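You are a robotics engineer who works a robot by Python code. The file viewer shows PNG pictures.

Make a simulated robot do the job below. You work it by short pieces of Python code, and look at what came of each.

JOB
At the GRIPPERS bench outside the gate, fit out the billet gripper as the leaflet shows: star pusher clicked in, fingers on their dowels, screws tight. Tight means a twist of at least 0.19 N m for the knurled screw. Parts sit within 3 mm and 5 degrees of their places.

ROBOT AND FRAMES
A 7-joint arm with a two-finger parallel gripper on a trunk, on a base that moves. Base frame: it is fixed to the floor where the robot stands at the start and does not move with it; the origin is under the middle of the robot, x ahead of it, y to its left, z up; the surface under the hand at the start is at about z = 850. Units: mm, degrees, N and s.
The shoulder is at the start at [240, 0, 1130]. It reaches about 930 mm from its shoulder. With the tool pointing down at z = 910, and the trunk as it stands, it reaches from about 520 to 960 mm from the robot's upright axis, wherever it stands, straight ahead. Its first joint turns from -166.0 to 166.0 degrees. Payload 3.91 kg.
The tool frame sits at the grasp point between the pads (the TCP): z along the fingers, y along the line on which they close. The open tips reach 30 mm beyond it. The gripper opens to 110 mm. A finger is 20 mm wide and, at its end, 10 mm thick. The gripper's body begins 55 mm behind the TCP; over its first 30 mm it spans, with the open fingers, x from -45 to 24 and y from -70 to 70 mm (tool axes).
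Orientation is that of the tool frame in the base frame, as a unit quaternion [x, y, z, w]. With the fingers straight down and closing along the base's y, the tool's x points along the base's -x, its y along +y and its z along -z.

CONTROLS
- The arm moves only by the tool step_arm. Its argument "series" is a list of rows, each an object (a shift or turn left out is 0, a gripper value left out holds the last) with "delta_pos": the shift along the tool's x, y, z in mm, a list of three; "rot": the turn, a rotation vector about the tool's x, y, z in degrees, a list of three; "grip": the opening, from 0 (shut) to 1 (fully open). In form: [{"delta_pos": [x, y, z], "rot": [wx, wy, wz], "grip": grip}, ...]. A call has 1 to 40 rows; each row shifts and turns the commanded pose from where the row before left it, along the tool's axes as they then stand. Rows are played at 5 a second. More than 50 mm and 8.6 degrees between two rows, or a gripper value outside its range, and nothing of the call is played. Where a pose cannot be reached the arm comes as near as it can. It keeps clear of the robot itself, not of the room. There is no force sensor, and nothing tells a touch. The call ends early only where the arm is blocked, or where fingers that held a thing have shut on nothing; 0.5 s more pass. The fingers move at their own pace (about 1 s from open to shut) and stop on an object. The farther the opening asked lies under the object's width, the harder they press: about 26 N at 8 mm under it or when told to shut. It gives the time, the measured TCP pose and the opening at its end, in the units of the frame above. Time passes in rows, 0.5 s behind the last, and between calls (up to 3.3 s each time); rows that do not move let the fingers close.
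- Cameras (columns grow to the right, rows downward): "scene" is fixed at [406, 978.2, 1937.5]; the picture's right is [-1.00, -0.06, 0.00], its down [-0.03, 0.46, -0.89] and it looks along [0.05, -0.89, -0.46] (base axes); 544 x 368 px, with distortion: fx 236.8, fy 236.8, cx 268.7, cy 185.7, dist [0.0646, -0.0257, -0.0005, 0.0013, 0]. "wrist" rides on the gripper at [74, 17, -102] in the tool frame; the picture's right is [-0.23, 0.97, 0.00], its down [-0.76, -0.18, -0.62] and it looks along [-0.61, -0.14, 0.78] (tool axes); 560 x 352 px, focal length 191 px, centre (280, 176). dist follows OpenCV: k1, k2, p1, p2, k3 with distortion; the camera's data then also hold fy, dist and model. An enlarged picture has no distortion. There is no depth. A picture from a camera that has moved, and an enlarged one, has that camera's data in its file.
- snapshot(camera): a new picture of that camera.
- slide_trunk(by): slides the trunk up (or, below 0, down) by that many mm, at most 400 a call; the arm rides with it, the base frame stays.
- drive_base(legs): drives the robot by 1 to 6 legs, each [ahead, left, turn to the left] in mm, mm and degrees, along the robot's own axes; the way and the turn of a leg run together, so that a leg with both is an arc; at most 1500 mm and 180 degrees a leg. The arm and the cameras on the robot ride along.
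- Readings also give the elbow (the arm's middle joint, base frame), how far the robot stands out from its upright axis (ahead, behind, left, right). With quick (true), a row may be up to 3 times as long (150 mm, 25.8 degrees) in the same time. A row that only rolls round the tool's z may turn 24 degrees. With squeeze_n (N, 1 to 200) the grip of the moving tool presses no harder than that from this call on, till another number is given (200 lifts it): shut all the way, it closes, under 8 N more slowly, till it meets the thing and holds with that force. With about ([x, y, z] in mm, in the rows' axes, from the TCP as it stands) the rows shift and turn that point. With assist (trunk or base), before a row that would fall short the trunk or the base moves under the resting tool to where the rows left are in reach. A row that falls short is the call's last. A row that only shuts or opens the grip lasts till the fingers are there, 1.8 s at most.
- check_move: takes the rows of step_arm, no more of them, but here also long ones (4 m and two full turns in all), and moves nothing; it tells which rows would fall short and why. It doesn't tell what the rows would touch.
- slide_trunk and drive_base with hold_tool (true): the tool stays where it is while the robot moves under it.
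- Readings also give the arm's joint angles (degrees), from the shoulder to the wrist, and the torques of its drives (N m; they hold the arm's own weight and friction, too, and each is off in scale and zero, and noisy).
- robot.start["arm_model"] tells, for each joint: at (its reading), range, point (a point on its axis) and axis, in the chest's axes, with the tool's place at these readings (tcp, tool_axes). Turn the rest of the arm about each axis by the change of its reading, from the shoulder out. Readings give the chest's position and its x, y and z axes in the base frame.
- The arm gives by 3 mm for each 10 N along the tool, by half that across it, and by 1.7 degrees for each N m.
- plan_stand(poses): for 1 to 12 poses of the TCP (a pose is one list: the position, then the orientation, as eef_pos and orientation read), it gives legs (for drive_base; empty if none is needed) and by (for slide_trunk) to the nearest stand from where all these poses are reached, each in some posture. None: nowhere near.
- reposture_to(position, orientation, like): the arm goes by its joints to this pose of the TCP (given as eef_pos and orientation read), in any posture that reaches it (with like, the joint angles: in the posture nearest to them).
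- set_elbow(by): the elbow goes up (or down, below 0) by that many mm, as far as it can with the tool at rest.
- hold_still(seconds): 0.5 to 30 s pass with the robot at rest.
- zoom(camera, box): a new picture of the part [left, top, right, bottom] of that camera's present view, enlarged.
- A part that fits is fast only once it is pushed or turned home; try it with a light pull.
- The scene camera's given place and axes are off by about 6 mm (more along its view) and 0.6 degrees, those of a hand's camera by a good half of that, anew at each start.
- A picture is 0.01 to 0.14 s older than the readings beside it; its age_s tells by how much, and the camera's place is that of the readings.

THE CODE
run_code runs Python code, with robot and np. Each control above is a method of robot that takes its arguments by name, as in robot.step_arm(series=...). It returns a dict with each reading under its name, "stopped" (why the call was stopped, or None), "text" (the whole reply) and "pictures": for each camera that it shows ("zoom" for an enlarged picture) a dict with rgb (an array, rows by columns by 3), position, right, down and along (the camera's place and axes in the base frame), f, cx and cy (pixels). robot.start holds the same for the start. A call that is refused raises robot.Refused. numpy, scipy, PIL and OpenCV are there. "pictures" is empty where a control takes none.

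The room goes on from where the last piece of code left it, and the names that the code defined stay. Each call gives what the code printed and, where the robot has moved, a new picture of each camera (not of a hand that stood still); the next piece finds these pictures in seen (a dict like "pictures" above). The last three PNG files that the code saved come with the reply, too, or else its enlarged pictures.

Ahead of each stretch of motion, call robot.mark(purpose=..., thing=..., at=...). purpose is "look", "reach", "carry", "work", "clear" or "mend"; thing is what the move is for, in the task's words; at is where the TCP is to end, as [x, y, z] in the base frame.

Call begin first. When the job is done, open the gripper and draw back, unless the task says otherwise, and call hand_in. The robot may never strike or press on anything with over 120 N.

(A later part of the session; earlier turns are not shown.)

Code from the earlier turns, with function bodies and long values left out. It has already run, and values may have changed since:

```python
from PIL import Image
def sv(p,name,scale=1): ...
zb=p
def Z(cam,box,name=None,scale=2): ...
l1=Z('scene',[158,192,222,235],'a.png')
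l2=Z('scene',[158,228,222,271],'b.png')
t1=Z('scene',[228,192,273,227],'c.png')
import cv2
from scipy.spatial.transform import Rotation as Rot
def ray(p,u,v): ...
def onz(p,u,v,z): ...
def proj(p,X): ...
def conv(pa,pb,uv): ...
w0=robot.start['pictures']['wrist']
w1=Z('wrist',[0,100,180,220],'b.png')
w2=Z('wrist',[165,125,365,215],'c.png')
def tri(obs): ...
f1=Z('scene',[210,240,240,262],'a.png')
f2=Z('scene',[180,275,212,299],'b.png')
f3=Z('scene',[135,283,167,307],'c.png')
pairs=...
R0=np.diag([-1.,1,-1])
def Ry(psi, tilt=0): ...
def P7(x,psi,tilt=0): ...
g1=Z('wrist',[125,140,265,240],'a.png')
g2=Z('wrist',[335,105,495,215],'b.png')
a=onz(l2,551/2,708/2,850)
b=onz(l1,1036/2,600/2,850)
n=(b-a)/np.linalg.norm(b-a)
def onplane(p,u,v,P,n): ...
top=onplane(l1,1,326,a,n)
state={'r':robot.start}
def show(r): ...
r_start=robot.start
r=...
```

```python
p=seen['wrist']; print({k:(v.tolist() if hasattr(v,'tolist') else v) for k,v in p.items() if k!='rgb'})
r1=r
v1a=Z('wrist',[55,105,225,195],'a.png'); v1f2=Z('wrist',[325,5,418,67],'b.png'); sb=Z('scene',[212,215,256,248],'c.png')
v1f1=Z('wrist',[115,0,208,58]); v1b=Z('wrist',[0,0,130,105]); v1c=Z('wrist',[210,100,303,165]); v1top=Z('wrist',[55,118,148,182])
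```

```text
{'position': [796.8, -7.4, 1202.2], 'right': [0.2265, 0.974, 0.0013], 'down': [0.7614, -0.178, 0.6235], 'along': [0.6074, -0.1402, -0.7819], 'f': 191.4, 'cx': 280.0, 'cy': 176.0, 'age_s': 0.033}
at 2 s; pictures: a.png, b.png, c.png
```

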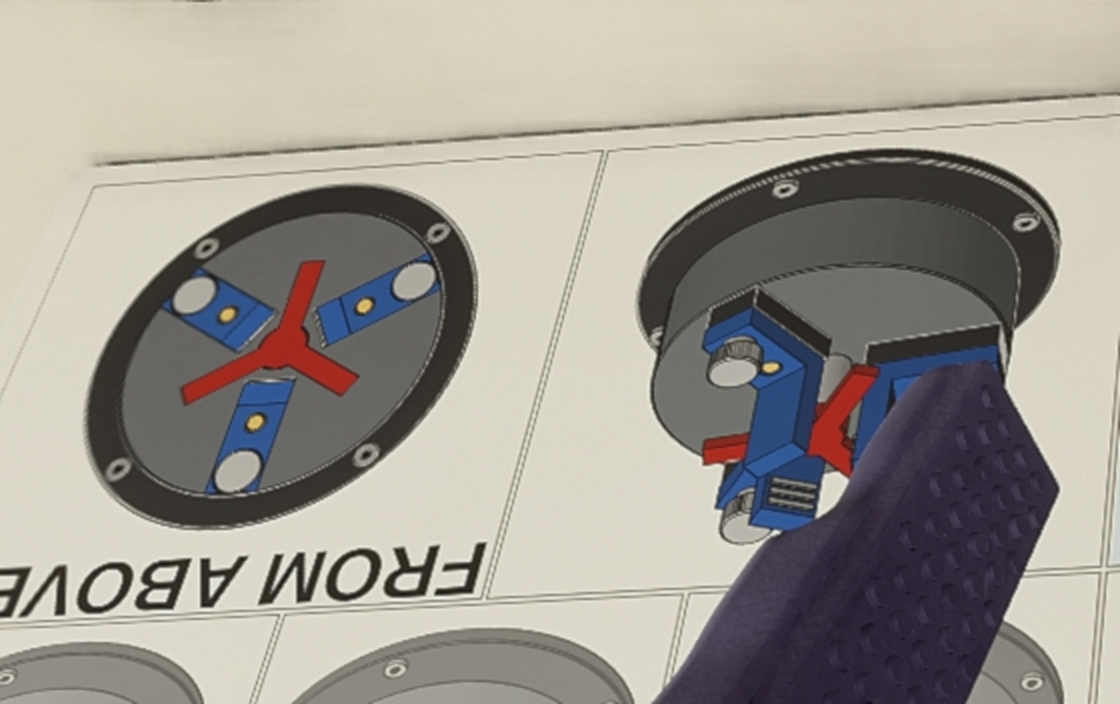

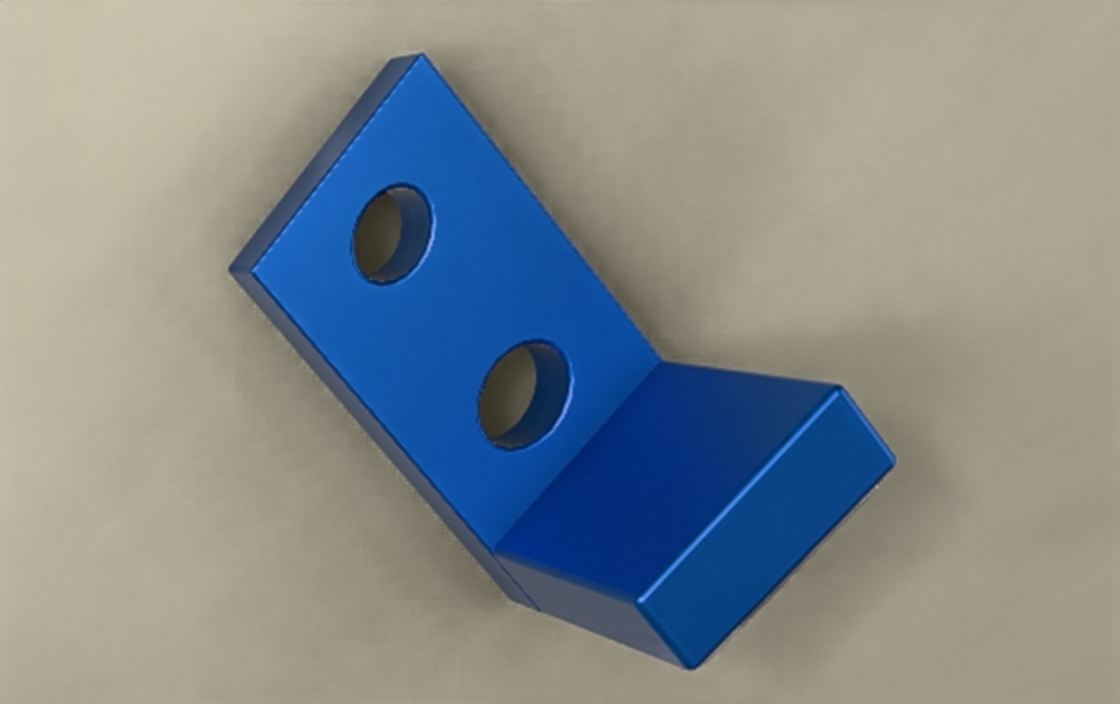

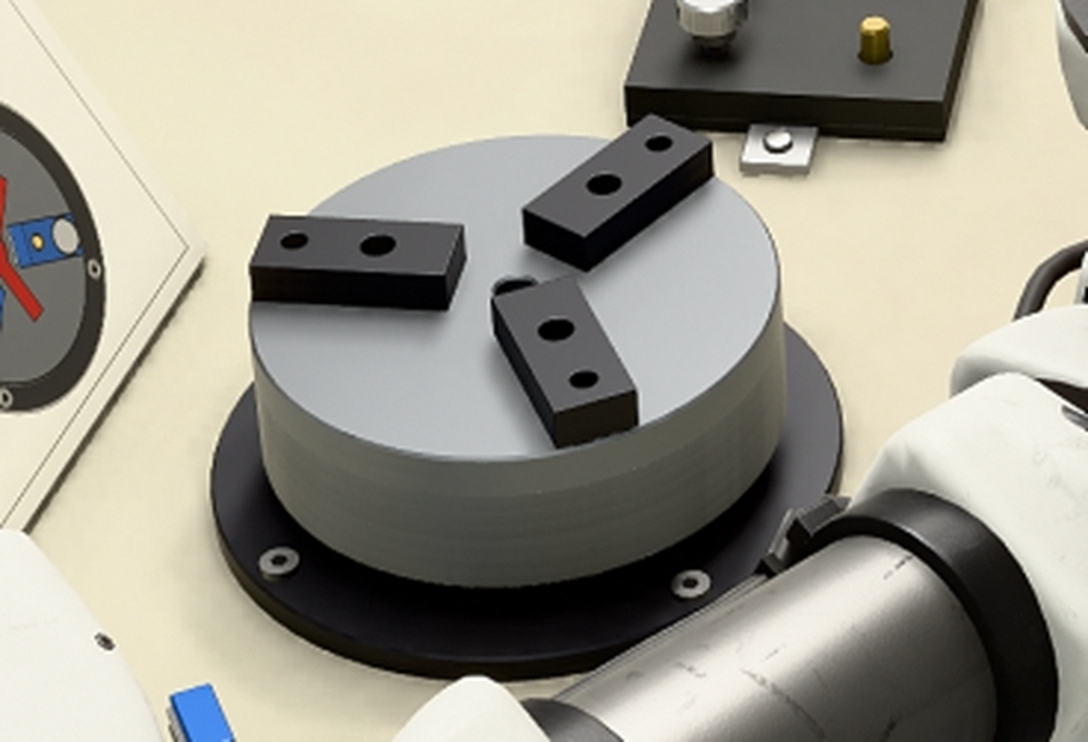

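```python
for z in (905,912):
    h=onz(t1,568/2,205/2,z); print(z,h,[(np.round(np.degrees(np.arctan2(*(onz(t1,u/2,v/2,z)-h)[[1,0]])),1),np.round(np.linalg.norm(onz(t1,u/2,v/2,z)-h),1)) for u,v in [(694,210),(521,148),(488,261)]])
C={'p':np.array([870.7,-24.3,1101.3]),'psi':0.0,'tilt':np.zeros(2),'g':110.0}
def RR(psi,tilt=(0,0)):
    return Rot.from_rotvec([tilt[0],tilt[1],0],degrees=True).as_matrix()@Ry(psi)
LOG=[]
def plan(wps,psi=None,g=None,speed=200,wspeed=40,blend=25,tilt=None,pr=(0,1),gr=(0,1),n=None):
    pts=[C['p'].copy()]+[np.array(w,float) for w in wps]
    path=[pts[0]]
    for i in range(1,len(pts)-1):
        a,b,c=pts[i-1:i+2]; la,lc=np.linalg.norm(b-a),np.linalg.norm(c-b)
        A=b+(a-b)/la*min(blend,la*.5);Cc=b+(c-b)/lc*min(blend*1.5,lc*.5)
        path+= [(1-t)**2*A+2*t*(1-t)*b+t*t*Cc for t in np.linspace(0,1,12)]
    path.append(pts[-1]); path=np.array(path)
    s=np.r_[0,np.cumsum(np.linalg.norm(np.diff(path,axis=0),axis=1)+1e-9)]
    psi=C['psi'] if psi is None else psi; tilt=C['tilt'] if tilt is None else np.array(tilt,float)
    def ease(t,a=.25):
        t=np.clip(t,0,1); v=1/(1-a)
        return np.where(t<a,.5*v*t*t/a,np.where(t>1-a,1-.5*v*(1-t)**2/a,v*(t-a/2)))
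    if n is None: n=int(max(1,np.ceil(5*1.334*max(s[-1]/speed,abs(psi-C['psi'])/wspeed/(pr[1]-pr[0])))))
    out=[]
    for k in range(1,n+1):
        t=k/n; e=float(ease(t)); p=np.array([np.interp(e*s[-1],s,path[:,j]) for j in range(3)])
        er=float(ease((t-pr[0])/(pr[1]-pr[0])))
        gg=None
        if g is not None and t>gr[0]: gg=g
        out.append((p,C['psi']+(psi-C['psi'])*er,C['tilt']+(tilt-C['tilt'])*er,gg))
    return out
def rows_of(poses):
    p0,Ra=C['p'],RR(C['psi'],C['tilt']); rows=[]
    for p,psi,tl,g in poses:
        Rb=RR(psi,tl); row={}
        d=Ra.T@(p-p0); w=Rot.from_matrix(Ra.T@Rb).as_rotvec(degrees=True)
        if np.abs(d).max()>1e-6: row['delta_pos']=np.round(d,5).tolist()
        if np.abs(w).max()>1e-6: row['rot']=np.round(w,6).tolist()
        if g is not None: row['grip']=float(np.clip(g/110,0,1))
        if not row: row['delta_pos']=[0,0,0]
        rows.append(row); p0,Ra=p,Rb
    return rows
def play(poses,quiet=False,**kw):
    for i in range(0,len(poses),40):
        ps=poses[i:i+40]
        r=robot.step_arm(series=rows_of(ps),**kw)
        C['p'],C['psi'],C['tilt']=ps[-1][0].copy(),ps[-1][1],np.array(ps[-1][2],float)
        for q in ps:
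            if q[3] is not None: C['g']=q[3]
        LOG.append((dict(C),{k:v for k,v in r.items() if k!='pictures'})); state['r']=r
        if not quiet or r['stopped']:
            show(r); print('   cmd',C['p'],round(C['psi'],2),'err',np.array(r['eef_pos'])-C['p'])
        if r['stopped']: print(r['text']); raise RuntimeError('stopped')
    return r
def go(wps,squeeze_n=None,quiet=False,**kw):
    return play(plan(wps,**kw),quiet=quiet,**({} if squeeze_n is None else {'squeeze_n':squeeze_n}))
ps=plan([[735,-350,1020]],psi=-15,g=85)
print(robot.check_move(series=rows_of(ps))['text'])
robot.mark(purpose='reach',thing='star pusher',at=[735,-350,1020])
r2=play(ps); print(list(r2['pictures']))
```

```text
905 [ 648.63 -702.29  905.  ] [(np.float64(179.1), np.float64(49.8)), (np.float64(-60.3), np.float64(48.8)), (np.float64(59.1), np.float64(50.1))]
912 [ 646.98 -690.9   912.  ] [(np.float64(179.1), np.float64(49.5)), (np.float64(-60.3), np.float64(48.5)), (np.float64(59.1), np.float64(49.8))]
every row is in reach
t 5.0 pos [736.3, -349.0, 1020.5] ypr [-14.59  -0.1    0.13] w 85.1 stop None 
   q [-17.8, 105.8, 83.1, 122.0, 73.0, 87.5, 89.9] tau [1.92, 10.03, -3.71, -2.95, 0.08, -0.2, 0.32] elbow [797.1, 7.9, 1233.8] chest [355.8, -65.4, 1130.7]
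   cmd [ 735. -350. 1020.] -15.0 err [1.3 1.  0.5]
[]
at 5 s; pictures: scene, wrist
```

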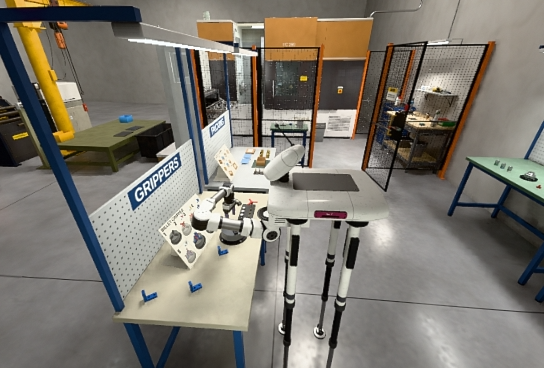

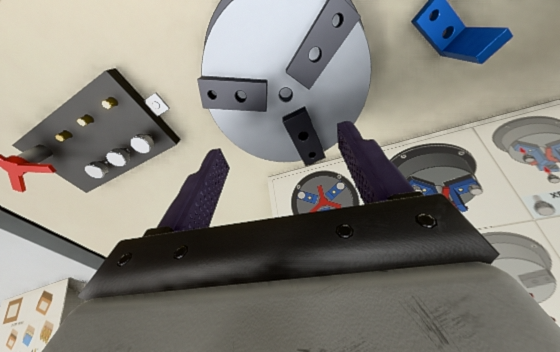

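```python
import time
V={}
K=6; F6=191.4*K
def mosaic(name,box=(0,0,560,230)):
    t0=time.time()
    big=V[name]['rgb'] if name in V else np.zeros((352*K,560*K,3),np.uint8)
    tw,th=93.3333,58.6667
    nx=int(np.ceil((box[2]-box[0]-2)/(tw-2))); ny=int(np.ceil((box[3]-box[1]-2)/(th-2)))
    for y in np.linspace(box[1],max(box[1],box[3]-th),ny):
        for x in np.linspace(box[0],max(box[0],box[2]-tw),nx):
            p=robot.zoom(camera='wrist',box=[float(x),float(y),float(min(560,x+tw)),float(y+th)])['pictures']['zoom']
            s=F6/p['f']
            # continuous coords: pixel i spans i..i+1
            M=np.float32([[s,0,280*K-s*p['cx']+0.5*s-0.5],[0,s,176*K-s*p['cy']+0.5*s-0.5]])
            im=np.asarray(p['rgb']).astype('uint8')
            x0,y0=max(0,int(np.ceil(M[0,2]))),max(0,int(np.ceil(M[1,2]))); x1=min(560*K,int(M[0,2]+s*(im.shape[1]-1))+1); y1=min(352*K,int(M[1,2]+s*(im.shape[0]-1))+1)
            M[0,2]-=x0; M[1,2]-=y0
            big[y0:y1,x0:x1]=cv2.warpAffine(im,M,(x1-x0,y1-y0),flags=cv2.INTER_CUBIC,borderMode=cv2.BORDER_REPLICATE)
    v={k:np.array(p[k]) for k in ('position','right','down','along')}
    v.update(rgb=big,f=F6,cx=280.*K,cy=176.*K,C=dict(C),r={k:x for k,x in state['r'].items() if k!='pictures'},name=name)
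    V[name]=v; print(name,nx*ny,'tiles',round(time.time()-t0,1),'s',p['f'],p['cx'],p['cy'])
    return v
def crop(v,box,name,scale=None,grid=100,marks=None,gamma=1.0):
    from PIL import ImageDraw
    x0,y0,x1,y1=[int(b) for b in box]; x0=max(0,x0);y0=max(0,y0)
    a=v['rgb'][y0:y1,x0:x1]
    if gamma!=1: a=(255*(a/255.)**gamma).astype('uint8')
    im=Image.fromarray(a)
    if scale is None: scale=min(1200/im.width,1000/im.height)
    im=im.resize((int(im.width*scale),int(im.height*scale)),Image.LANCZOS); d=ImageDraw.Draw(im)
    if grid:
        for x in range((x0//grid+1)*grid,x1,grid): d.line([((x-x0)*scale,0),((x-x0)*scale,8)],fill=(255,0,0)); d.text(((x-x0)*scale+2,8),str(x),fill=(255,0,0))
        for y in range((y0//grid+1)*grid,y1,grid): d.line([(0,(y-y0)*scale),(8,(y-y0)*scale)],fill=(255,0,0)); d.text((10,(y-y0)*scale-4),str(y),fill=(255,0,0))
    for m,col in (marks or []):
        for u,w in np.atleast_2d(m):
            X,Y=(u-x0)*scale-.5,(w-y0)*scale-.5; d.ellipse([X-1,Y-1,X+1,Y+1],fill=col)
    if name: im.save(name)
    return im
v=mosaic('B0')
crop(v,(1150,0,2350,1050),'a.png',1); crop(v,(0,350,1200,1250),'b.png',1); crop(v,(1560,420,1860,720),'c.png',3)
print(v['position'])
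```

```text
B0 35 tiles 18.2 s 1147.8 -1119.0 28.2
[ 669.2 -314.3 1121.7]
at 5 s; pictures: a.png, b.png, c.png
```

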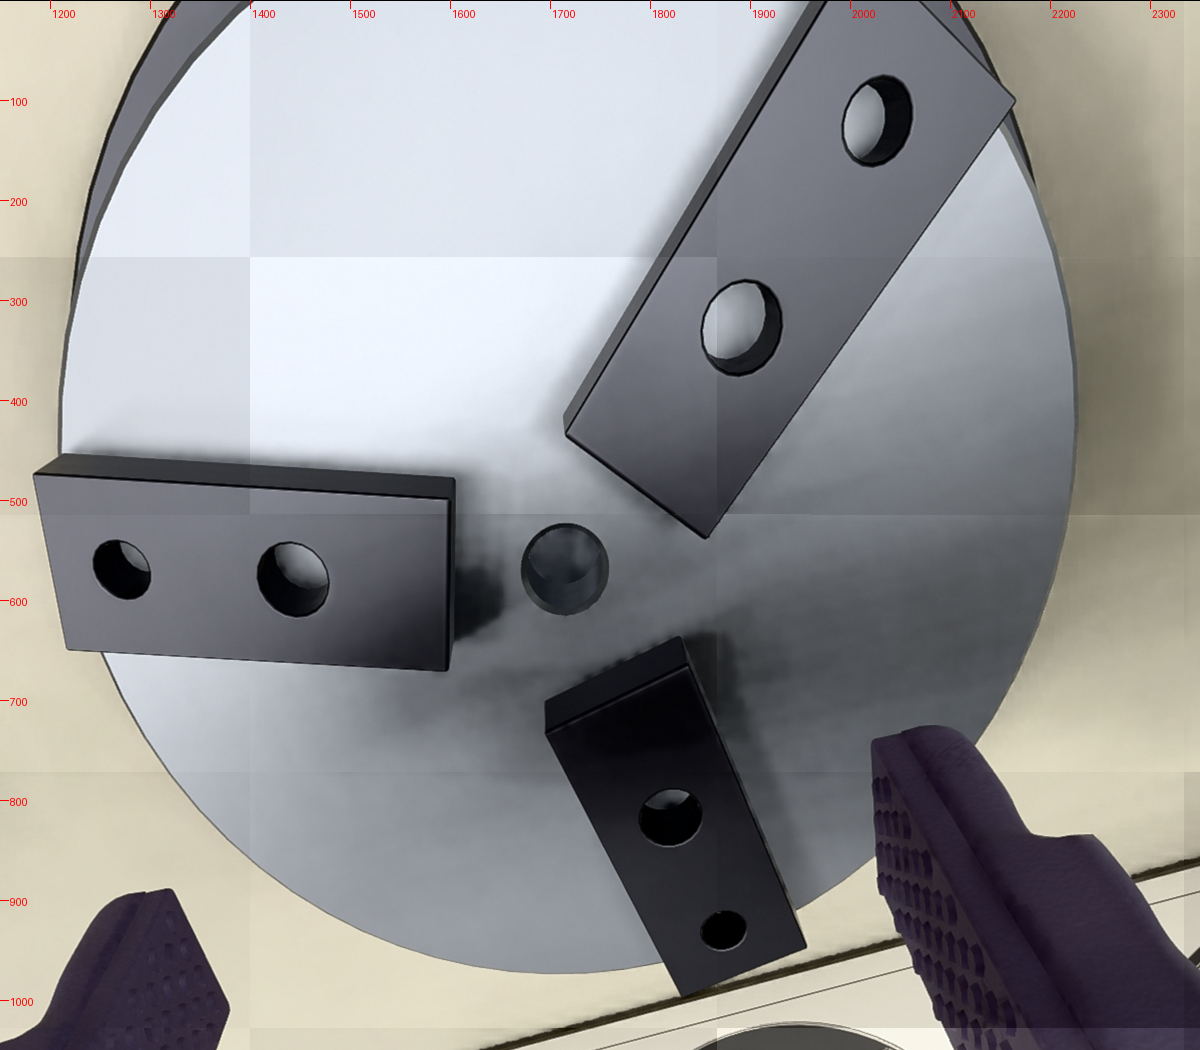

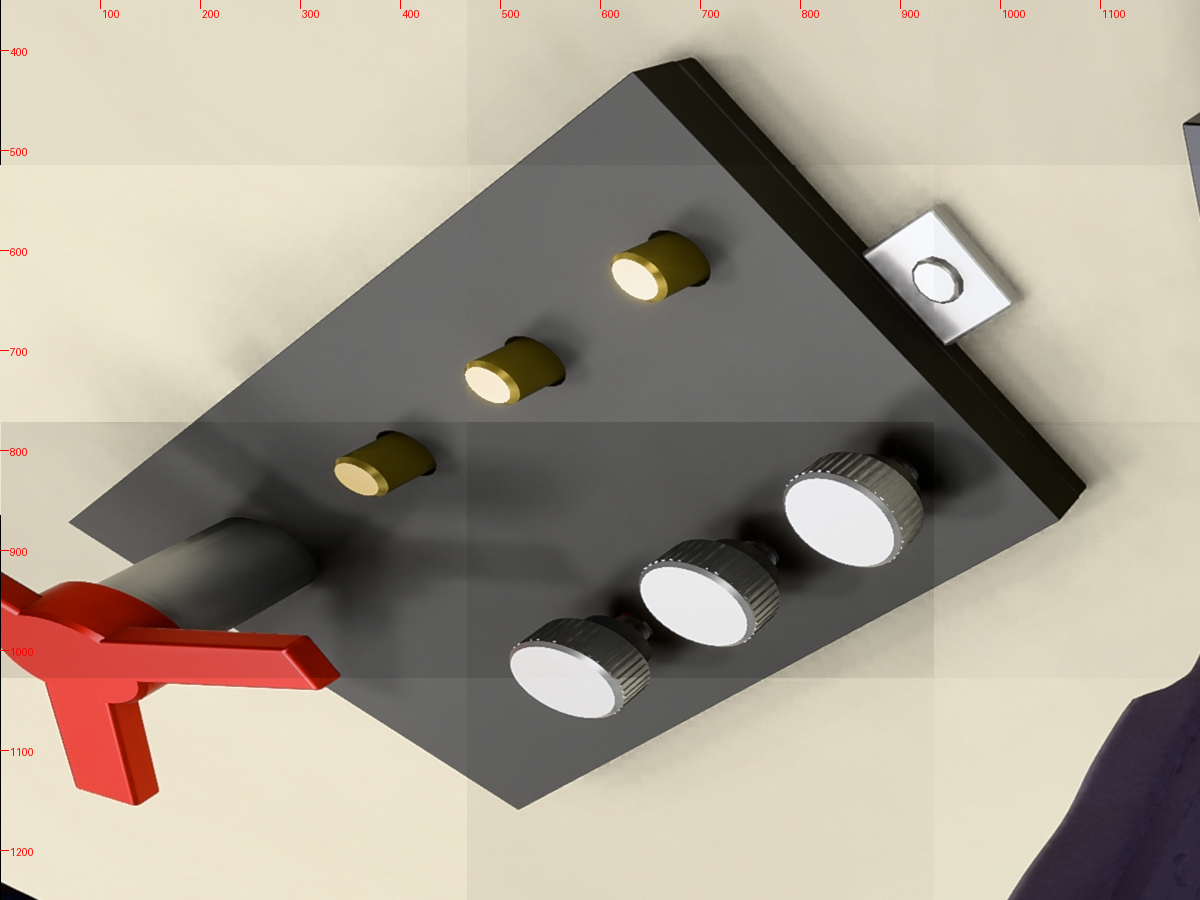

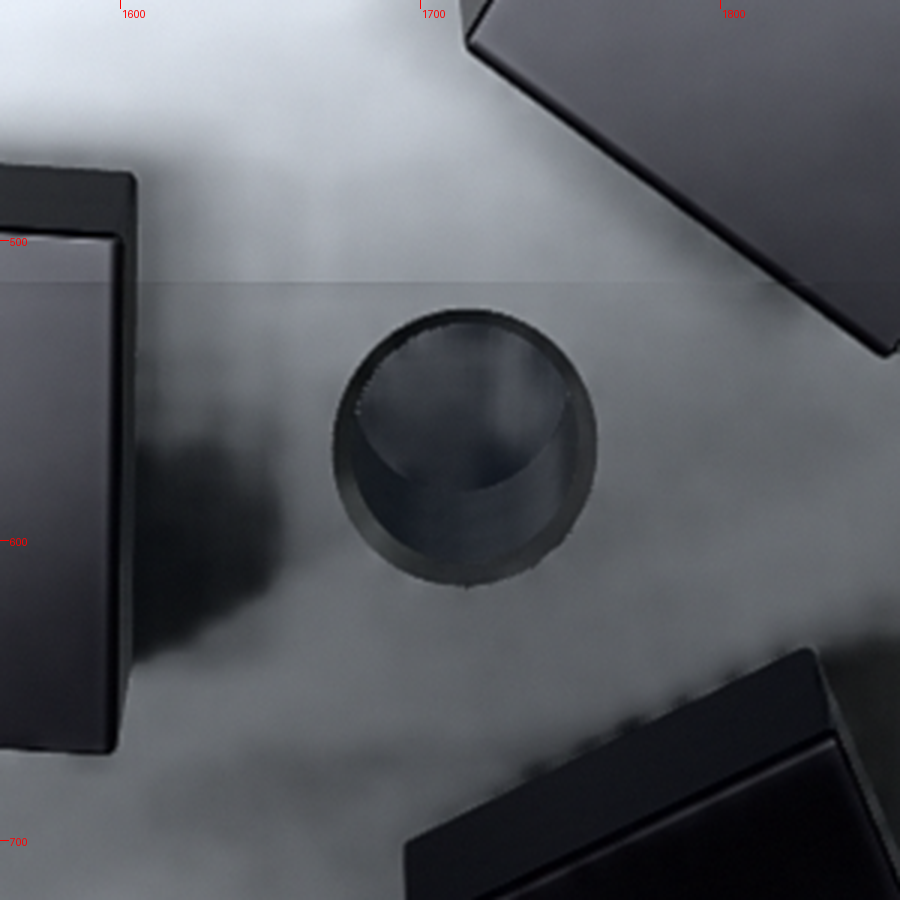

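```python
from scipy.optimize import least_squares
def camR(p): 
    M=np.c_[p['right'],p['down'],p['along']]; U,_,Vt=np.linalg.svd(M); return U@Vt
POSES={}  # name -> dict(cam, r, C)
OBS=[]    # (pose name, point, xn, yn, sigma)
def addpose(name,cam,r,Cc=None): POSES[name]=dict(cp=np.array(cam['position'],float),cR=camR(cam),ep=np.array(r['eef_pos']),eR=Rot.from_quat(r['orientation']).as_matrix(),C=Cc)
def addobs(name,p,d,s=1,sig=1.0):
    for k,(u,w) in d.items():
        OBS[:]=[o for o in OBS if not(o[0]==name and o[1]==k)]
        OBS.append((name,k,(u/s-p['cx'])/p['f'],(w/s-p['cy'])/p['f'],sig/p['f']))
def addview(name,d,sig=1.0):
    v=V[name]; addpose(name,v,v['r'],v['C']); addobs(name,v,d,1,sig)
addpose('W0',w0,r_start); addpose('W1',v1a,r1,{'p':np.array([870.7,-24.3,1101.3]),'psi':0.,'tilt':np.zeros(2)})
addobs('W0',w1,dict(Ao=(599,360),Ai=(568,409),Bo=(265,427),Bi=(366,448),Co=(682,627),Ci=(625,574),s1=(78,444),br=(181,311)),2,.7)
addobs('W0',w2,{'F2'+k:b for k,(a,b) in pairs.items()},2,.7)
addobs('scene',f2,{'F2'+k:a for k,(a,b) in pairs.items()},2,2)
addobs('W1',v1f2,{'F2oh':(393,235),'F2ih':(526,395),'F2ft-':(252,272),'F2ft+':(422,54),'F2fb+':(390,60),'F2tf-':(693,669),'F2tb-':(638,601),'F2tb+':(840,385),'F2tf+':(896,461)},2,1)
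addobs('scene',sb,dict(Ao=(584,379),Ai=(556,329),Bo=(659,143),Bi=(603,184),Co=(294,241),Ci=(378,245)),2,1.2)
addobs('scene',t1,dict(s1=(355,477),s2=(379,402),s3=(402,330),d1=(508,509),d2=(529,432),d3=(548,359),br=(418,618),T00=(573,583),T01=(650,262),T11=(378,251),T10=(281,568),hub=(568,205)),2,1.5)
addview('B0',dict(Ao=(2027,121),Ai=(1891,327.5),Bo=(1272,569.5),Bi=(1443,579),Ci=(1821,818),Co=(1873.5,931),d1=(634,629),d2=(487,735),d3=(356,829),s1=(840,871),s2=(694,955),s3=(563,1033),T00=(633,422),T10=(1060,870),T11=(519,1159),T01=(69,872),br=(935,630)))
addobs('B0',V['B0'],dict(hub=(57,1008)),1,5)
Mp0=np.array([74,17,-102.]); MR0=POSES['W1']['eR'].T@POSES['W1']['cR']
SC=robot.start['pictures']['scene']; Sp0=np.array(SC['position']); SR0=camR(SC)
def rv(w): return cv2.Rodrigues(np.radians(np.asarray(w,float)))[0]
def lg(R): return np.degrees(np.array([R[2,1]-R[1,2],R[0,2]-R[2,0],R[1,0]-R[0,1]])/2)
BA={}
LEVEL=[['Ao','Ai','Bo','Bi','Co','Ci'],['T00','T01','T10','T11'],['d1','d2','d3'],['s1','s2','s3']]
def bundle(verbose=True):
    from scipy.sparse import lil_matrix
    pn=list(POSES); cnt={}
    for o in OBS: cnt[o[1]]=cnt.get(o[1],0)+1
    xs=[k for k in cnt if cnt[k]>1]; ob=[o for o in OBS if o[1] in xs]
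    X0=[]
    for k in xs:
        L_=[]
        for o in ob:
            if o[1]==k:
                cp,cR=(Sp0,SR0) if o[0]=='scene' else (POSES[o[0]]['cp'],POSES[o[0]]['cR'])
                L_.append((dict(position=cp,right=cR[:,0],down=cR[:,1],along=cR[:,2],f=1,cx=0,cy=0),o[2],o[3]))
        X0.append(BA.get('X',{}).get(k,tri(L_)[0]))
    n0=24+6*len(pn)
    ci=np.array([len(pn) if o[0]=='scene' else pn.index(o[0]) for o in ob]); xi=np.array([xs.index(o[1]) for o in ob]); uv=np.array([o[2:4] for o in ob]); sg=np.array([o[4] for o in ob])
    def un(x):
        T=[(POSES[k]['ep']+x[24+6*i:27+6*i],rv(x[27+6*i:30+6*i])@POSES[k]['eR']) for i,k in enumerate(pn)]
        return (Mp0+x[0:3],rv(x[3:6])@MR0),(Mp0+x[6:9],rv(x[9:12])@MR0),(Sp0+x[12:15],rv(x[15:18])@SR0),x[18:24],T,x[n0:].reshape(-1,3)
    def res(x):
        Mt,Mg,S,G,T,X=un(x)
        cps=np.array([p+R@Mt[0] for p,R in T]+[S[0]]); cRs=np.array([R@Mt[1] for p,R in T]+[S[1]])
        Y=np.einsum('nji,nj->ni',cRs[ci],X[xi]-cps[ci])
        out=[((Y[:,:2]/Y[:,2:]-uv)/sg[:,None]).ravel(),(x[0:3]-x[6:9])/2.5,(x[3:6]-x[9:12])/.3,x[6:9]/.3,x[9:12]/.3,x[12:15]/6,x[15:18]/.5,G[:3]/1.5,G[3:]/.3]
        for (p,R),k in zip(T,pn):
            q=POSES[k]; out+=[(p-q['ep'])/.8,lg(R@q['eR'].T)/.15,(p+R@Mg[0]-q['cp'])/.8,lg(R@Mg[1]@q['cR'].T)/.12]
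            if q['C'] is not None: out+=[(p-q['C']['p']-G[:3]-np.cross(np.radians(G[3:]),q['C']['p']-[870,-24,1101]))/.7,lg(R@(rv(G[3:])@RR(q['C']['psi'],q['C']['tilt'])).T)/.3]
        for grp in LEVEL:
            zz=np.array([X[xs.index(k),2] for k in grp if k in xs])
            if len(zz): out.append((zz-zz.mean())/.1)
        if 'Mprior' in BA: out.append((Mt[0]-BA['Mprior'][0])/BA['Mprior'][1])
        return np.concatenate(out)
    s=least_squares(res,np.r_[np.zeros(n0),np.ravel(X0)],loss='soft_l1',f_scale=2,max_nfev=15)
    Mt,Mg,S,G,T,X=un(s.x); sd=np.sqrt(np.diag(np.linalg.inv(s.jac.T@s.jac)))
    BA.update(Mt=Mt,Mg=Mg,S=S,G=G,T=dict(zip(pn,T)),X=dict(zip(xs,X)))
    e=np.linalg.norm(s.fun[:2*len(ob)].reshape(-1,2),axis=1)
    print('rms',np.sqrt((e**2).mean()).round(2),'worst',[(ob[i][:2],e[i].round(1)) for i in np.argsort(-e)[:4]])
    print('mount',Mt[0],s.x[3:6],'sd',sd[:6],'scene',s.x[12:18],'G',G)
    if verbose:
        for k,(p,R) in BA['T'].items():
            q=POSES[k]; print(k,'true-read',p-q['ep'],'cam',p+R@Mg[0]-q['cp'],*(('true-cmd',p-q['C']['p'],lg(R@RR(q['C']['psi'],q['C']['tilt']).T)) if q['C'] is not None else ()))
        print({k:np.round(x,1).tolist() for k,x in BA['X'].items()})
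def cam(name,p=None):
    if name=='scene': cp,cR=BA['S']
    else: tp,tR=BA['T'][name]; cp,cR=tp+tR@BA['Mt'][0],tR@BA['Mt'][1]
    q=dict(V[name] if p is None else p); q.update(position=cp,right=cR[:,0],down=cR[:,1],along=cR[:,2]); return q
def tcam(p):
    cp,cR=BA['Mt']; q=dict(p); q.update(position=cp,right=cR[:,0],down=cR[:,1],along=cR[:,2]); return q
bundle()
```

```text
rms 4.33 worst [(('B0', 'T01'), np.float64(20.8)), (('B0', 's3'), np.float64(14.2)), (('B0', 's2'), np.float64(10.9)), (('W0', 's1'), np.float64(6.3))]
mount [ 73.01  16.94 -99.86] [-0.26 -0.47  0.17] sd [2.44 2.29 2.76 0.18 0.33 0.21] scene [-0.02  0.25  0.07 -0.18  0.47  0.16] G [ 0.1   0.13 -0.05  0.03 -0.29  0.13]
W0 true-read [-0.26  0.35 -0.74] cam [2.21 0.97 0.82]
W1 true-read [ 0.55 -0.57  0.02] cam [-0.3   0.44  0.03] true-cmd [ 0.25  0.13 -0.68] [-0.13 -0.27 -0.03]
B0 true-read [ 0.55 -0.19 -1.22] cam [-1.23 -0.08 -1.38] true-cmd [ 1.85  0.81 -0.72] [ 0.25 -0.94  0.21]
{'Ao': [692.7, -273.9, 931.9], 'Ai': [705.4, -297.2, 931.3], 'Bo': [690.1, -394.4, 931.3], 'Bi': [704.0, -371.9, 931.3], 'Co': [797.2, -337.4, 931.2], 'Ci': [770.2, -336.6, 931.2], 's1': [699.6, -542.6, 888.0], 'br': [672.5, -501.1, 855.7], 'F2oh': [829.4, 98.0, 858.2], 'F2ih': [850.0, 114.8, 858.5], 'F2ft-': [829.3, 81.0, 858.1], 'F2ft+': [812.8, 101.0, 858.6], 'F2fb+': [813.0, 101.0, 847.0], 'F2tf-': [875.2, 118.7, 906.0], 'F2tb-': [866.3, 111.7, 906.0], 'F2tb+': [849.8, 131.5, 906.6], 'F2tf+': [858.7, 138.5, 906.8], 's2': [698.2, -578.3, 898.8], 's3': [691.4, -577.4, 931.0], 'd1': [644.2, -529.3, 888.2], 'd2': [643.7, -568.7, 895.1], 'd3': [642.9, -603.8, 902.1], 'T00': [618.5, -506.7, 872.1], 'T01': [616.1, -690.2, 891.3], 'T11': [699.0, -556.5, 972.4], 'T10': [732.0, -531.3, 849.5], 'hub': [640.4, -641.3, 944.8]}
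at 5 s; pictures: none, as the robot has not moved
```

```python
import scipy.optimize as so
def least_squares(f,x0,loss='linear',f_scale=1,max_nfev=None,**k):
    s=so.least_squares(f,x0,x_scale='jac',max_nfev=30,**k)
    if loss!='linear': s=so.least_squares(f,s.x,x_scale='jac',loss=loss,f_scale=f_scale,max_nfev=10,**k)
    return s
t0=time.time(); bundle(); print(time.time()-t0)
```

```text
rms 0.53 worst [(('scene', 'T10'), np.float64(3.1)), (('W0', 'F2tb+'), np.float64(1.4)), (('scene', 'F2tb+'), np.float64(1.1)), (('W0', 'F2fb+'), np.float64(0.9))]
mount [  73.14   18.63 -101.65] [0.35 0.1  0.13] sd [2.36 2.39 2.43 0.14 0.2  0.16] scene [-6.73 -3.9   1.24 -0.19  0.1  -0.11] G [ 0.18  0.63 -0.4  -0.01 -0.03  0.19]
W0 true-read [-0.72 -0.03 -0.03] cam [0.72 0.82 0.68]
W1 true-read [ 0.26 -0.39 -0.1 ] cam [-0.25  0.13  0.16] true-cmd [-0.04  0.31 -0.8 ] [ 0.05 -0.03  0.1 ]
B0 true-read [ 0.26 -0.36 -0.61] cam [-0.21 -0.22  0.01] true-cmd [ 1.56  0.64 -0.11] [ 0.13 -0.12  0.38]
{'Ao': [688.5, -275.2, 938.7], 'Ai': [701.0, -297.9, 938.7], 'Bo': [686.1, -392.8, 938.7], 'Bi': [699.5, -370.5, 938.7], 'Co': [789.4, -336.1, 938.7], 'Ci': [763.4, -335.5, 938.7], 's1': [695.0, -541.5, 894.2], 'br': [667.6, -501.5, 861.9], 'F2oh': [823.7, 94.7, 866.6], 'F2ih': [843.8, 111.0, 867.0], 'F2ft-': [823.5, 77.9, 866.9], 'F2ft+': [807.5, 97.6, 866.9], 'F2fb+': [807.5, 97.6, 855.3], 'F2tf-': [868.5, 114.6, 914.2], 'F2tb-': [860.0, 107.9, 914.2], 'F2tb+': [844.1, 127.4, 914.0], 'F2tf+': [852.6, 134.1, 914.4], 's2': [693.9, -592.0, 894.2], 's3': [693.3, -643.2, 894.2], 'd1': [638.9, -538.8, 885.3], 'd2': [637.9, -589.0, 885.3], 'd3': [636.9, -639.0, 885.3], 'T00': [612.6, -513.1, 872.0], 'T01': [608.0, -733.7, 872.0], 'T11': [718.0, -735.5, 872.0], 'T10': [722.6, -515.3, 872.0], 'hub':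 [634.8, -694.5, 921.2]}
0.30739521980285645
at 5 s; pictures: none, as the robot has not moved
```

```python
for nm,p,s,y,pts in [('L110',g1,2,-55,[(626,79),(706,216),(668,148),(535,610),(620,420),(275,655),(480,300)]),('R110',g2,2,55,[(181,92),(179,245),(180,170),(398,605),(290,425),(562,580),(330,285)]),('L85',V['B0'],1,-42.5,[(1322,889),(1380,1010),(1351,946)]),('R85',V['B0'],1,42.5,[(2021,741),(2028,885),(2024,810)])]:
    print(nm,[onplane(tcam(p),u/s,w/s,[0,y,0],np.array([0,1.,0])).round(1).tolist() for u,w in pts])
print('outline R',[onplane(tcam(g2),u/2,w/2,[9,0,0],np.array([1.,0,0])).round(1).tolist() for u,w in [(181,92),(270,78),(310,115),(372,186),(447,189),(520,255),(570,308),(680,405),(790,515),(840,520),(980,650)]])
print('outline L',[onplane(tcam(g1),u/2,w/2,[9,0,0],np.array([1.,0,0])).round(1).tolist() for u,w in [(626,79),(575,88),(520,145),(465,238),(398,268),(300,410),(135,635)]])
robot.mark(purpose='reach',thing='star pusher',at=[644,-679,1000])
r=go([[644,-679,1000]],psi=-31,g=85)
v=mosaic('S0',(150,0,520,200))
crop(v,(900,0,2100,1200),'a.png',1); crop(v,(1920,0,3120,1200),'b.png',1)
```

```text
L110 [[13.2, -55.0, 22.2], [-6.1, -55.0, 22.9], [3.7, -55.0, 22.9], [-6.7, -55.0, -31.7], [-6.8, -55.0, -9.3], [13.4, -55.0, -49.8], [14.3, -55.0, -15.3]]
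R110 [[13.6, 55.0, 20.7], [-4.7, 55.0, 20.9], [4.7, 55.0, 20.8], [-5.1, 55.0, -35.0], [-4.7, 55.0, -12.6], [14.0, 55.0, -51.2], [13.6, 55.0, -17.9]]
L85 [[12.6, -42.5, 22.9], [-6.2, -42.5, 22.5], [3.8, -42.5, 23.2]]
R85 [[14.1, 42.5, 19.6], [-4.9, 42.5, 20.1], [5.3, 42.5, 20.0]]
outline R [[9.0, 57.8, 30.2], [9.0, 66.9, 29.0], [9.0, 67.3, 18.8], [9.0, 66.9, 2.9], [9.0, 72.1, -0.1], [9.0, 72.4, -12.2], [9.0, 72.1, -20.3], [9.0, 72.6, -33.1], [9.0, 72.3, -44.5], [9.0, 74.5, -45.5], [9.0, 74.4, -56.0]]
outline L [[9.0, -60.2, 31.0], [9.0, -66.8, 31.5], [9.0, -69.3, 20.5], [9.0, -68.3, 3.7], [9.0, -74.3, 0.6], [9.0, -73.9, -19.0], [9.0, -74.5, -42.1]]
t 7.8 pos [646.1, -679.6, 1000.7] ypr [-30.74   0.39   0.13] w 85.1 stop None 
   q [40.9, 100.7, 94.4, 63.9, 78.2, 91.0, 106.4] tau [0.82, 17.0, -3.08, -2.32, 0.19, -0.18, 0.29] elbow [703.4, -321.1, 1191.5] chest [355.7, -65.5, 1130.7]
   cmd [ 644. -679. 1000.] -31.0 err [ 2.1 -0.6  0.7]
S0 20 tiles 10.5 s 1147.8 -879.4 208.1
at 8 s; pictures: scene, wrist, a.png, b.png
```

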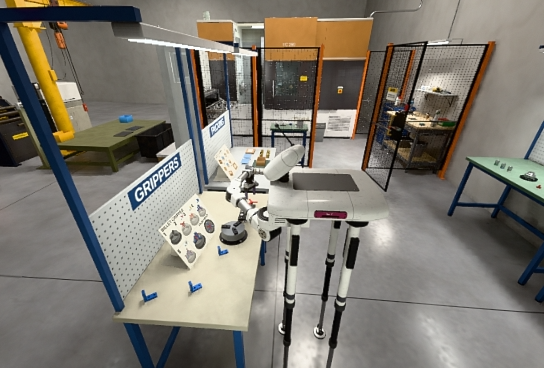

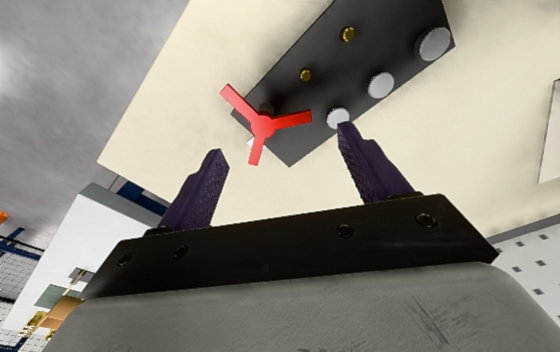

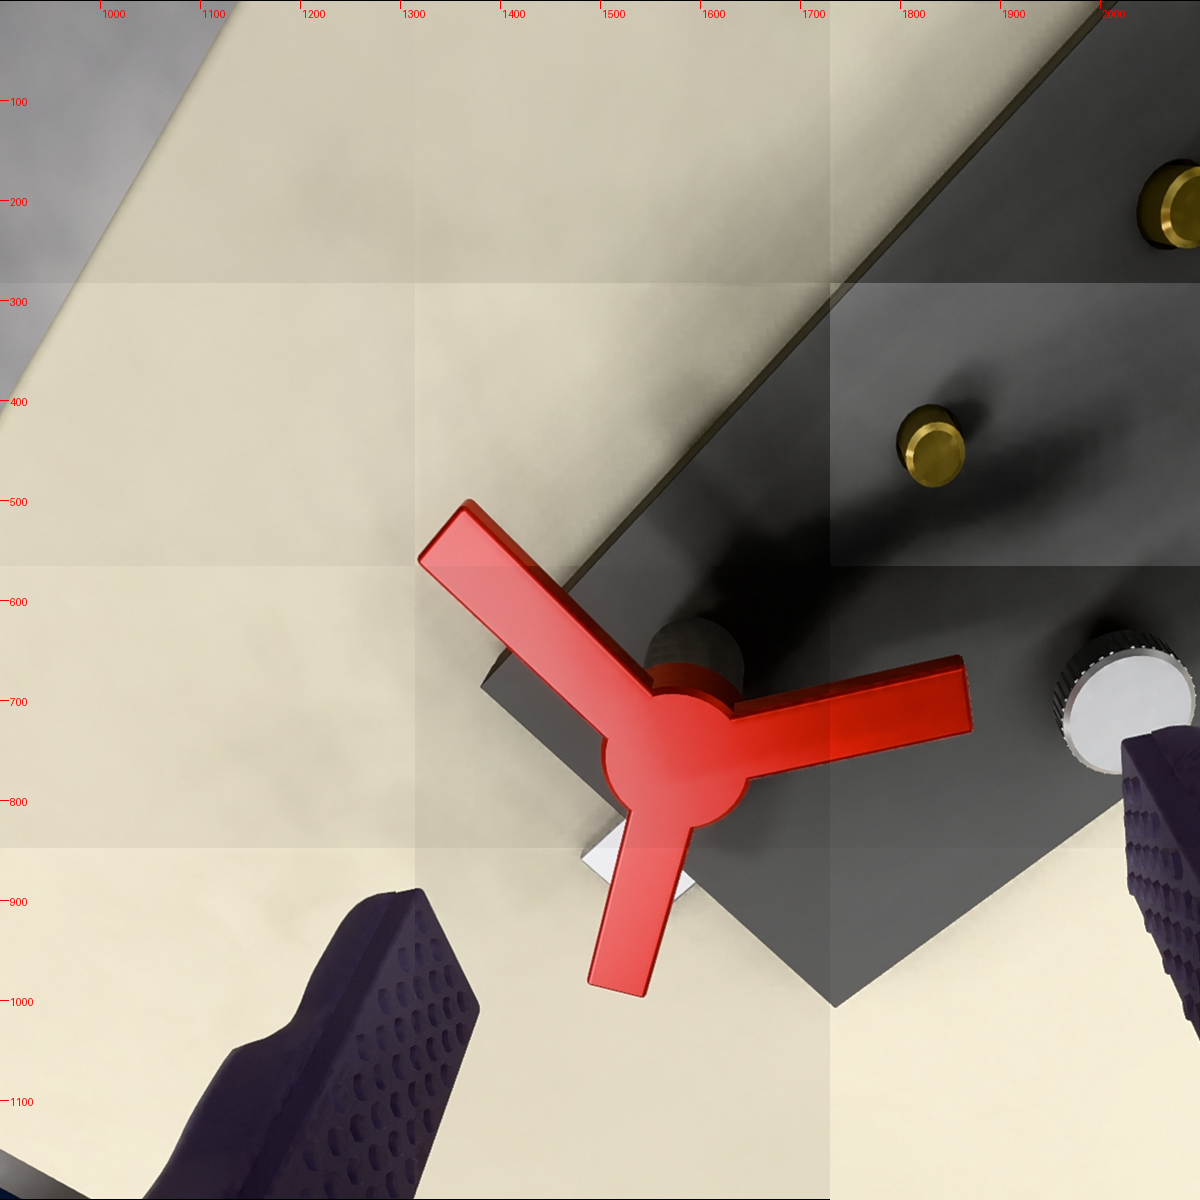

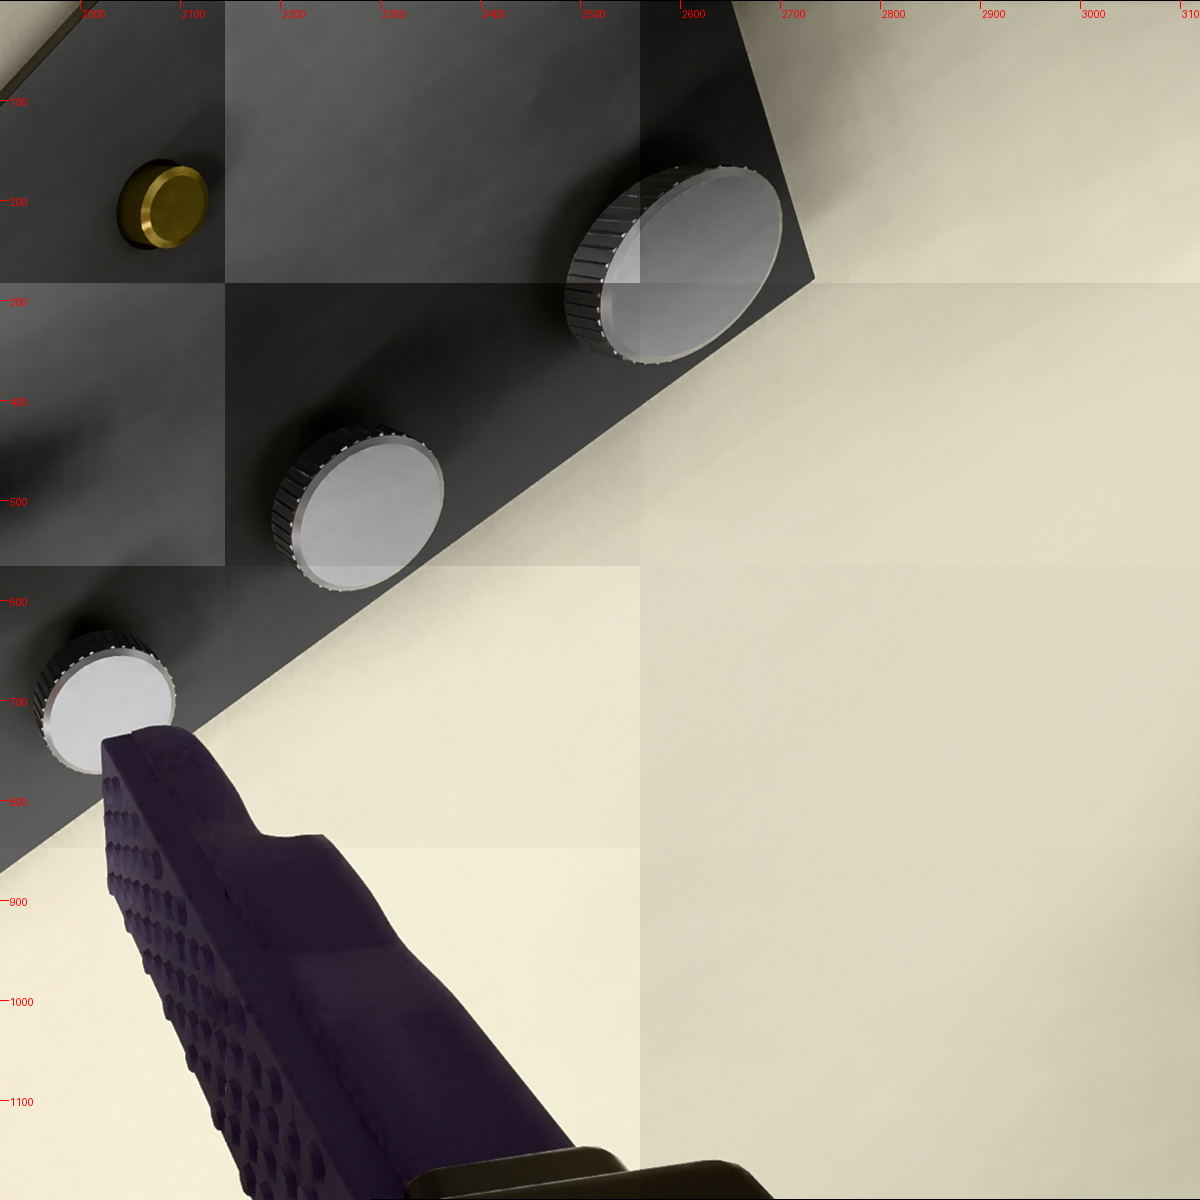

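```python
addview('S0',dict(d2=(2096,206.5),d3=(1834.5,456.5),s1=(2614,263),s2=(2291,514),s3=(2030,712),T10=(2735,278),T11=(1735,1007),T01=(1380,686),
  a0l=(1864,669),a0r=(1872,731),a1l=(1544,997),a1r=(1487,983),a2l=(1317,559),a2r=(1365,506),hub=(1577,762)))
addobs('B0',V['B0'],dict(a0l=(284,998),a0r=(318,1039),a1l=(135,1155),a1r=(77,1137)),1,1.5)
addobs('scene',t1,dict(T10=(281,568)),2,10)
bundle()
PADS=[(g1,2,-110.4,(626,79),(706,216)),(g2,2,110.4,(181,92),(179,245)),(V['B0'],1,-85.1,(1322,889),(1380,1010)),(V['B0'],1,85.1,(2021,741),(2028,885))]
def padfit():
    def res(x):
        out=[]
        for p,s,w,a,b in PADS:
            q=tcam(p); q['position']=x[:3]
            for sg,uv in ((1,a),(-1,b)): out+=list(proj(q,[sg*x[3],w/2+np.sign(w)*x[4],29.5])-np.array(uv)/s)
        return np.r_[out,x[4]/.5]
    s=least_squares(res,[70,17,-96,10,0]); print(s.x,s.fun); return s.x
pf=padfit()
```

```text
rms 0.55 worst [(('B0', 'a0l'), np.float64(2.0)), (('B0', 's3'), np.float64(1.7)), (('W0', 's1'), np.float64(1.5)), (('W0', 'F2tb+'), np.float64(1.4))]
mount [  71.77   17.62 -101.33] [0.32 0.1  0.  ] sd [2.54 2.16 2.44 0.09 0.16 0.14] scene [-8.53 -7.37  2.03 -0.13  0.08  0.05] G [ 0.2   0.47 -0.34  0.01  0.05  0.16]
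W0 true-read [-0.88 -0.33  0.06] cam [0.55 0.6  0.67]
W1 true-read [ 0.12 -0.42 -0.08] cam [-0.34  0.05  0.14] true-cmd [-0.18  0.28 -0.78] [0.05 0.   0.11]
B0 true-read [ 0.93 -0.01 -0.52] cam [ 0.38 -0.06  0.03] true-cmd [ 2.23  0.99 -0.02] [ 0.2  -0.15  0.41]
S0 true-read [-0.72 -0.01 -0.8 ] cam [0.01 0.19 0.53] true-cmd [ 1.38 -0.61 -0.1 ] [0.23 0.22 0.22]
{'Ao': [690.2, -275.9, 938.8], 'Ai': [702.7, -298.6, 938.8], 'Bo': [688.1, -393.3, 938.8], 'Bi': [701.4, -371.1, 938.8], 'Co': [791.1, -336.5, 938.8], 'Ci': [765.1, -336.0, 938.8], 's1': [697.0, -539.3, 896.2], 'br': [669.9, -501.2, 862.7], 'F2oh': [824.6, 93.8, 866.8], 'F2ih': [844.6, 110.1, 867.2], 'F2ft-': [824.4, 77.1, 867.1], 'F2ft+': [808.3, 96.7, 867.1], 'F2fb+': [808.4, 96.7, 855.5], 'F2tf-': [869.2, 113.8, 914.3], 'F2tb-': [860.7, 107.1, 914.3], 'F2tb+': [844.8, 126.6, 914.1], 'F2tf+': [853.4, 133.3, 914.5], 's2': [696.3, -589.1, 896.3], 's3': [695.4, -639.1, 896.3], 'd1': [641.5, -538.7, 885.5], 'd2': [640.6, -588.5, 885.5], 'd3': [639.7, -638.5, 885.5], 'T00': [615.2, -513.4, 872.1], 'T01': [611.3, -732.5, 872.1], 'T11': [720.7, -734.4, 872.1], 'hub': [638.3, -697.3, 919.9], 'T10': [725.0, -515.3, 872.1], 'a0l': [659.7, -653.1, 918.3], 'a0r': [668.9, -658.6, 918.2], 'a1l': [667.4, -738.4, 918.3], 'a1r': [657.7, -744.2, 917.8]}
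[ 69.95  18.08 -94.75   9.51   0.16] [ 1.09  0.66 -0.58  1.1   0.52  0.12  0.53  2.06 -0.7  -0.24  0.46 -0.82 -0.56 -0.15 -0.02 -1.    0.31]
at 8 s; pictures: none, as the robot has not moved
```

```python
BA['Mprior']=(np.array([69.95,18.08,-95.0]),np.array([.3,.2,.3]))
LEVEL.append(['a0l','a0r','a1l','a1r'])
bundle(); pf=padfit()
X=BA['X']; c=cam('S0'); zs=X['a0l'][2]
tips=np.array([onz(c,u,w,zs) for u,w in [(1864,669),(1872,731),(1544,997),(1487,983),(1317,559),(1365,506)]])
hub=tips.mean(0); print('hub',hub)
for i in range(3):
    m=(tips[2*i]+tips[2*i+1])/2-hub; print(np.linalg.norm(m),np.degrees(np.arctan2(m[1],m[0])),np.linalg.norm(tips[2*i]-tips[2*i+1]))
print('hub r',[np.linalg.norm(onz(c,u,w,zs)-hub).round(1) for u,w in [(1501,760),(1628,813),(1590,695)]])
def circ(P,r,z=None,n=60,a0=0,a1=360):
    t=np.radians(np.linspace(a0,a1,n,endpoint=False)); return np.c_[P[0]+r*np.cos(t),P[1]+r*np.sin(t),np.full(n,P[2] if z is None else z)]
zt=X['T00'][2]; cb=cam('B0')
crop(V['B0'],(0,750,480,1200),'a.png',2.2,marks=[(proj(cb,circ(hub,13)),'cyan'),(proj(cb,circ(hub,13,zs-12)),'cyan'),(proj(cb,circ(hub,10,zt)),'cyan'),(proj(cb,circ(X['d3'],6,zt,30)),'cyan'),(proj(cb,circ(X['d3'],6,X['d3'][2]-1,30)),'cyan')])
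crop(V['B0'],(480,780,960,1100),'b.png',2.5,gamma=.55,marks=[(proj(cb,circ(X['s1'],13,X['s1'][2]-1)),'cyan'),(proj(cb,circ(X['s1'],13,X['s1'][2]-13)),'cyan'),(proj(cb,circ(X['s1'],5,zt,20)),'yellow')])
```

```text
rms 0.56 worst [(('B0', 'a0l'), np.float64(2.0)), (('B0', 's3'), np.float64(1.8)), (('W0', 's1'), np.float64(1.5)), (('W0', 'F2tb+'), np.float64(1.4))]
mount [ 69.97  18.08 -95.06] [ 0.33  0.09 -0.01] sd [0.3  0.2  0.3  0.09 0.16 0.11] scene [-7.59 -5.89 -0.91 -0.07  0.12  0.09] G [ 0.25  0.46 -0.31  0.01  0.05  0.15]
W0 true-read [-1.02 -0.33  0.12] cam [0.45 0.61 0.69]
W1 true-read [ 0.21 -0.45 -0.04] cam [-0.25  0.03  0.12] true-cmd [-0.09  0.25 -0.74] [ 0.05 -0.01  0.1 ]
B0 true-read [ 0.89 -0.01 -0.51] cam [ 0.35 -0.06 -0.01] true-cmd [ 2.19  0.99 -0.01] [ 0.2  -0.15  0.41]
S0 true-read [-0.7   0.01 -0.78] cam [0.04 0.18 0.5 ] true-cmd [ 1.4  -0.59 -0.08] [0.24 0.22 0.23]
{'Ao': [692.0, -275.9, 932.3], 'Ai': [704.5, -298.6, 932.3], 'Bo': [690.0, -393.4, 932.3], 'Bi': [703.3, -371.2, 932.3], 'Co': [793.0, -336.6, 932.3], 'Ci': [767.0, -336.0, 932.3], 's1': [698.8, -539.7, 889.7], 'br': [671.7, -501.5, 856.2], 'F2oh': [826.5, 94.3, 860.1], 'F2ih': [846.6, 110.7, 860.4], 'F2ft-': [826.3, 77.6, 860.4], 'F2ft+': [810.2, 97.3, 860.3], 'F2fb+': [810.3, 97.2, 848.7], 'F2tf-': [871.3, 114.4, 907.7], 'F2tb-': [862.8, 107.6, 907.6], 'F2tb+': [846.8, 127.1, 907.5], 'F2tf+': [855.3, 133.8, 907.9], 's2': [698.2, -589.6, 889.8], 's3': [697.3, -639.6, 889.8], 'd1': [643.3, -539.1, 878.9], 'd2': [642.4, -588.9, 878.9], 'd3': [641.6, -639.0, 878.9], 'T00': [617.0, -513.7, 865.5], 'T01': [613.1, -733.1, 865.6], 'T11': [722.7, -735.0, 865.5], 'hub': [640.1, -697.9, 913.4], 'T10': [726.9, -515.6, 865.5], 'a0l': [661.6, -653.6, 911.7], 'a0r': [670.8, -659.1, 911.7], 'a1l': [669.3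, -739.1, 911.7], 'a1r': [659.6, -744.6, 911.6]}
[ 69.96  18.09 -94.74   9.51   0.16] [ 1.09  0.6  -0.59  1.05  0.54  0.17  0.53  2.11 -0.71 -0.32  0.43 -0.89 -0.53 -0.08 -0.02 -0.93  0.31]
hub [ 640.62 -698.55  911.69]
49.373719814350835 58.66132838123767 10.63663841347633
49.387218787877444 -61.22639672691958 11.322149297789753
49.46424732046303 178.7039321235888 11.376542556387621
hub r [np.float64(12.9), np.float64(12.6), np.float64(11.9)]
at 8 s; pictures: a.png, b.png
```

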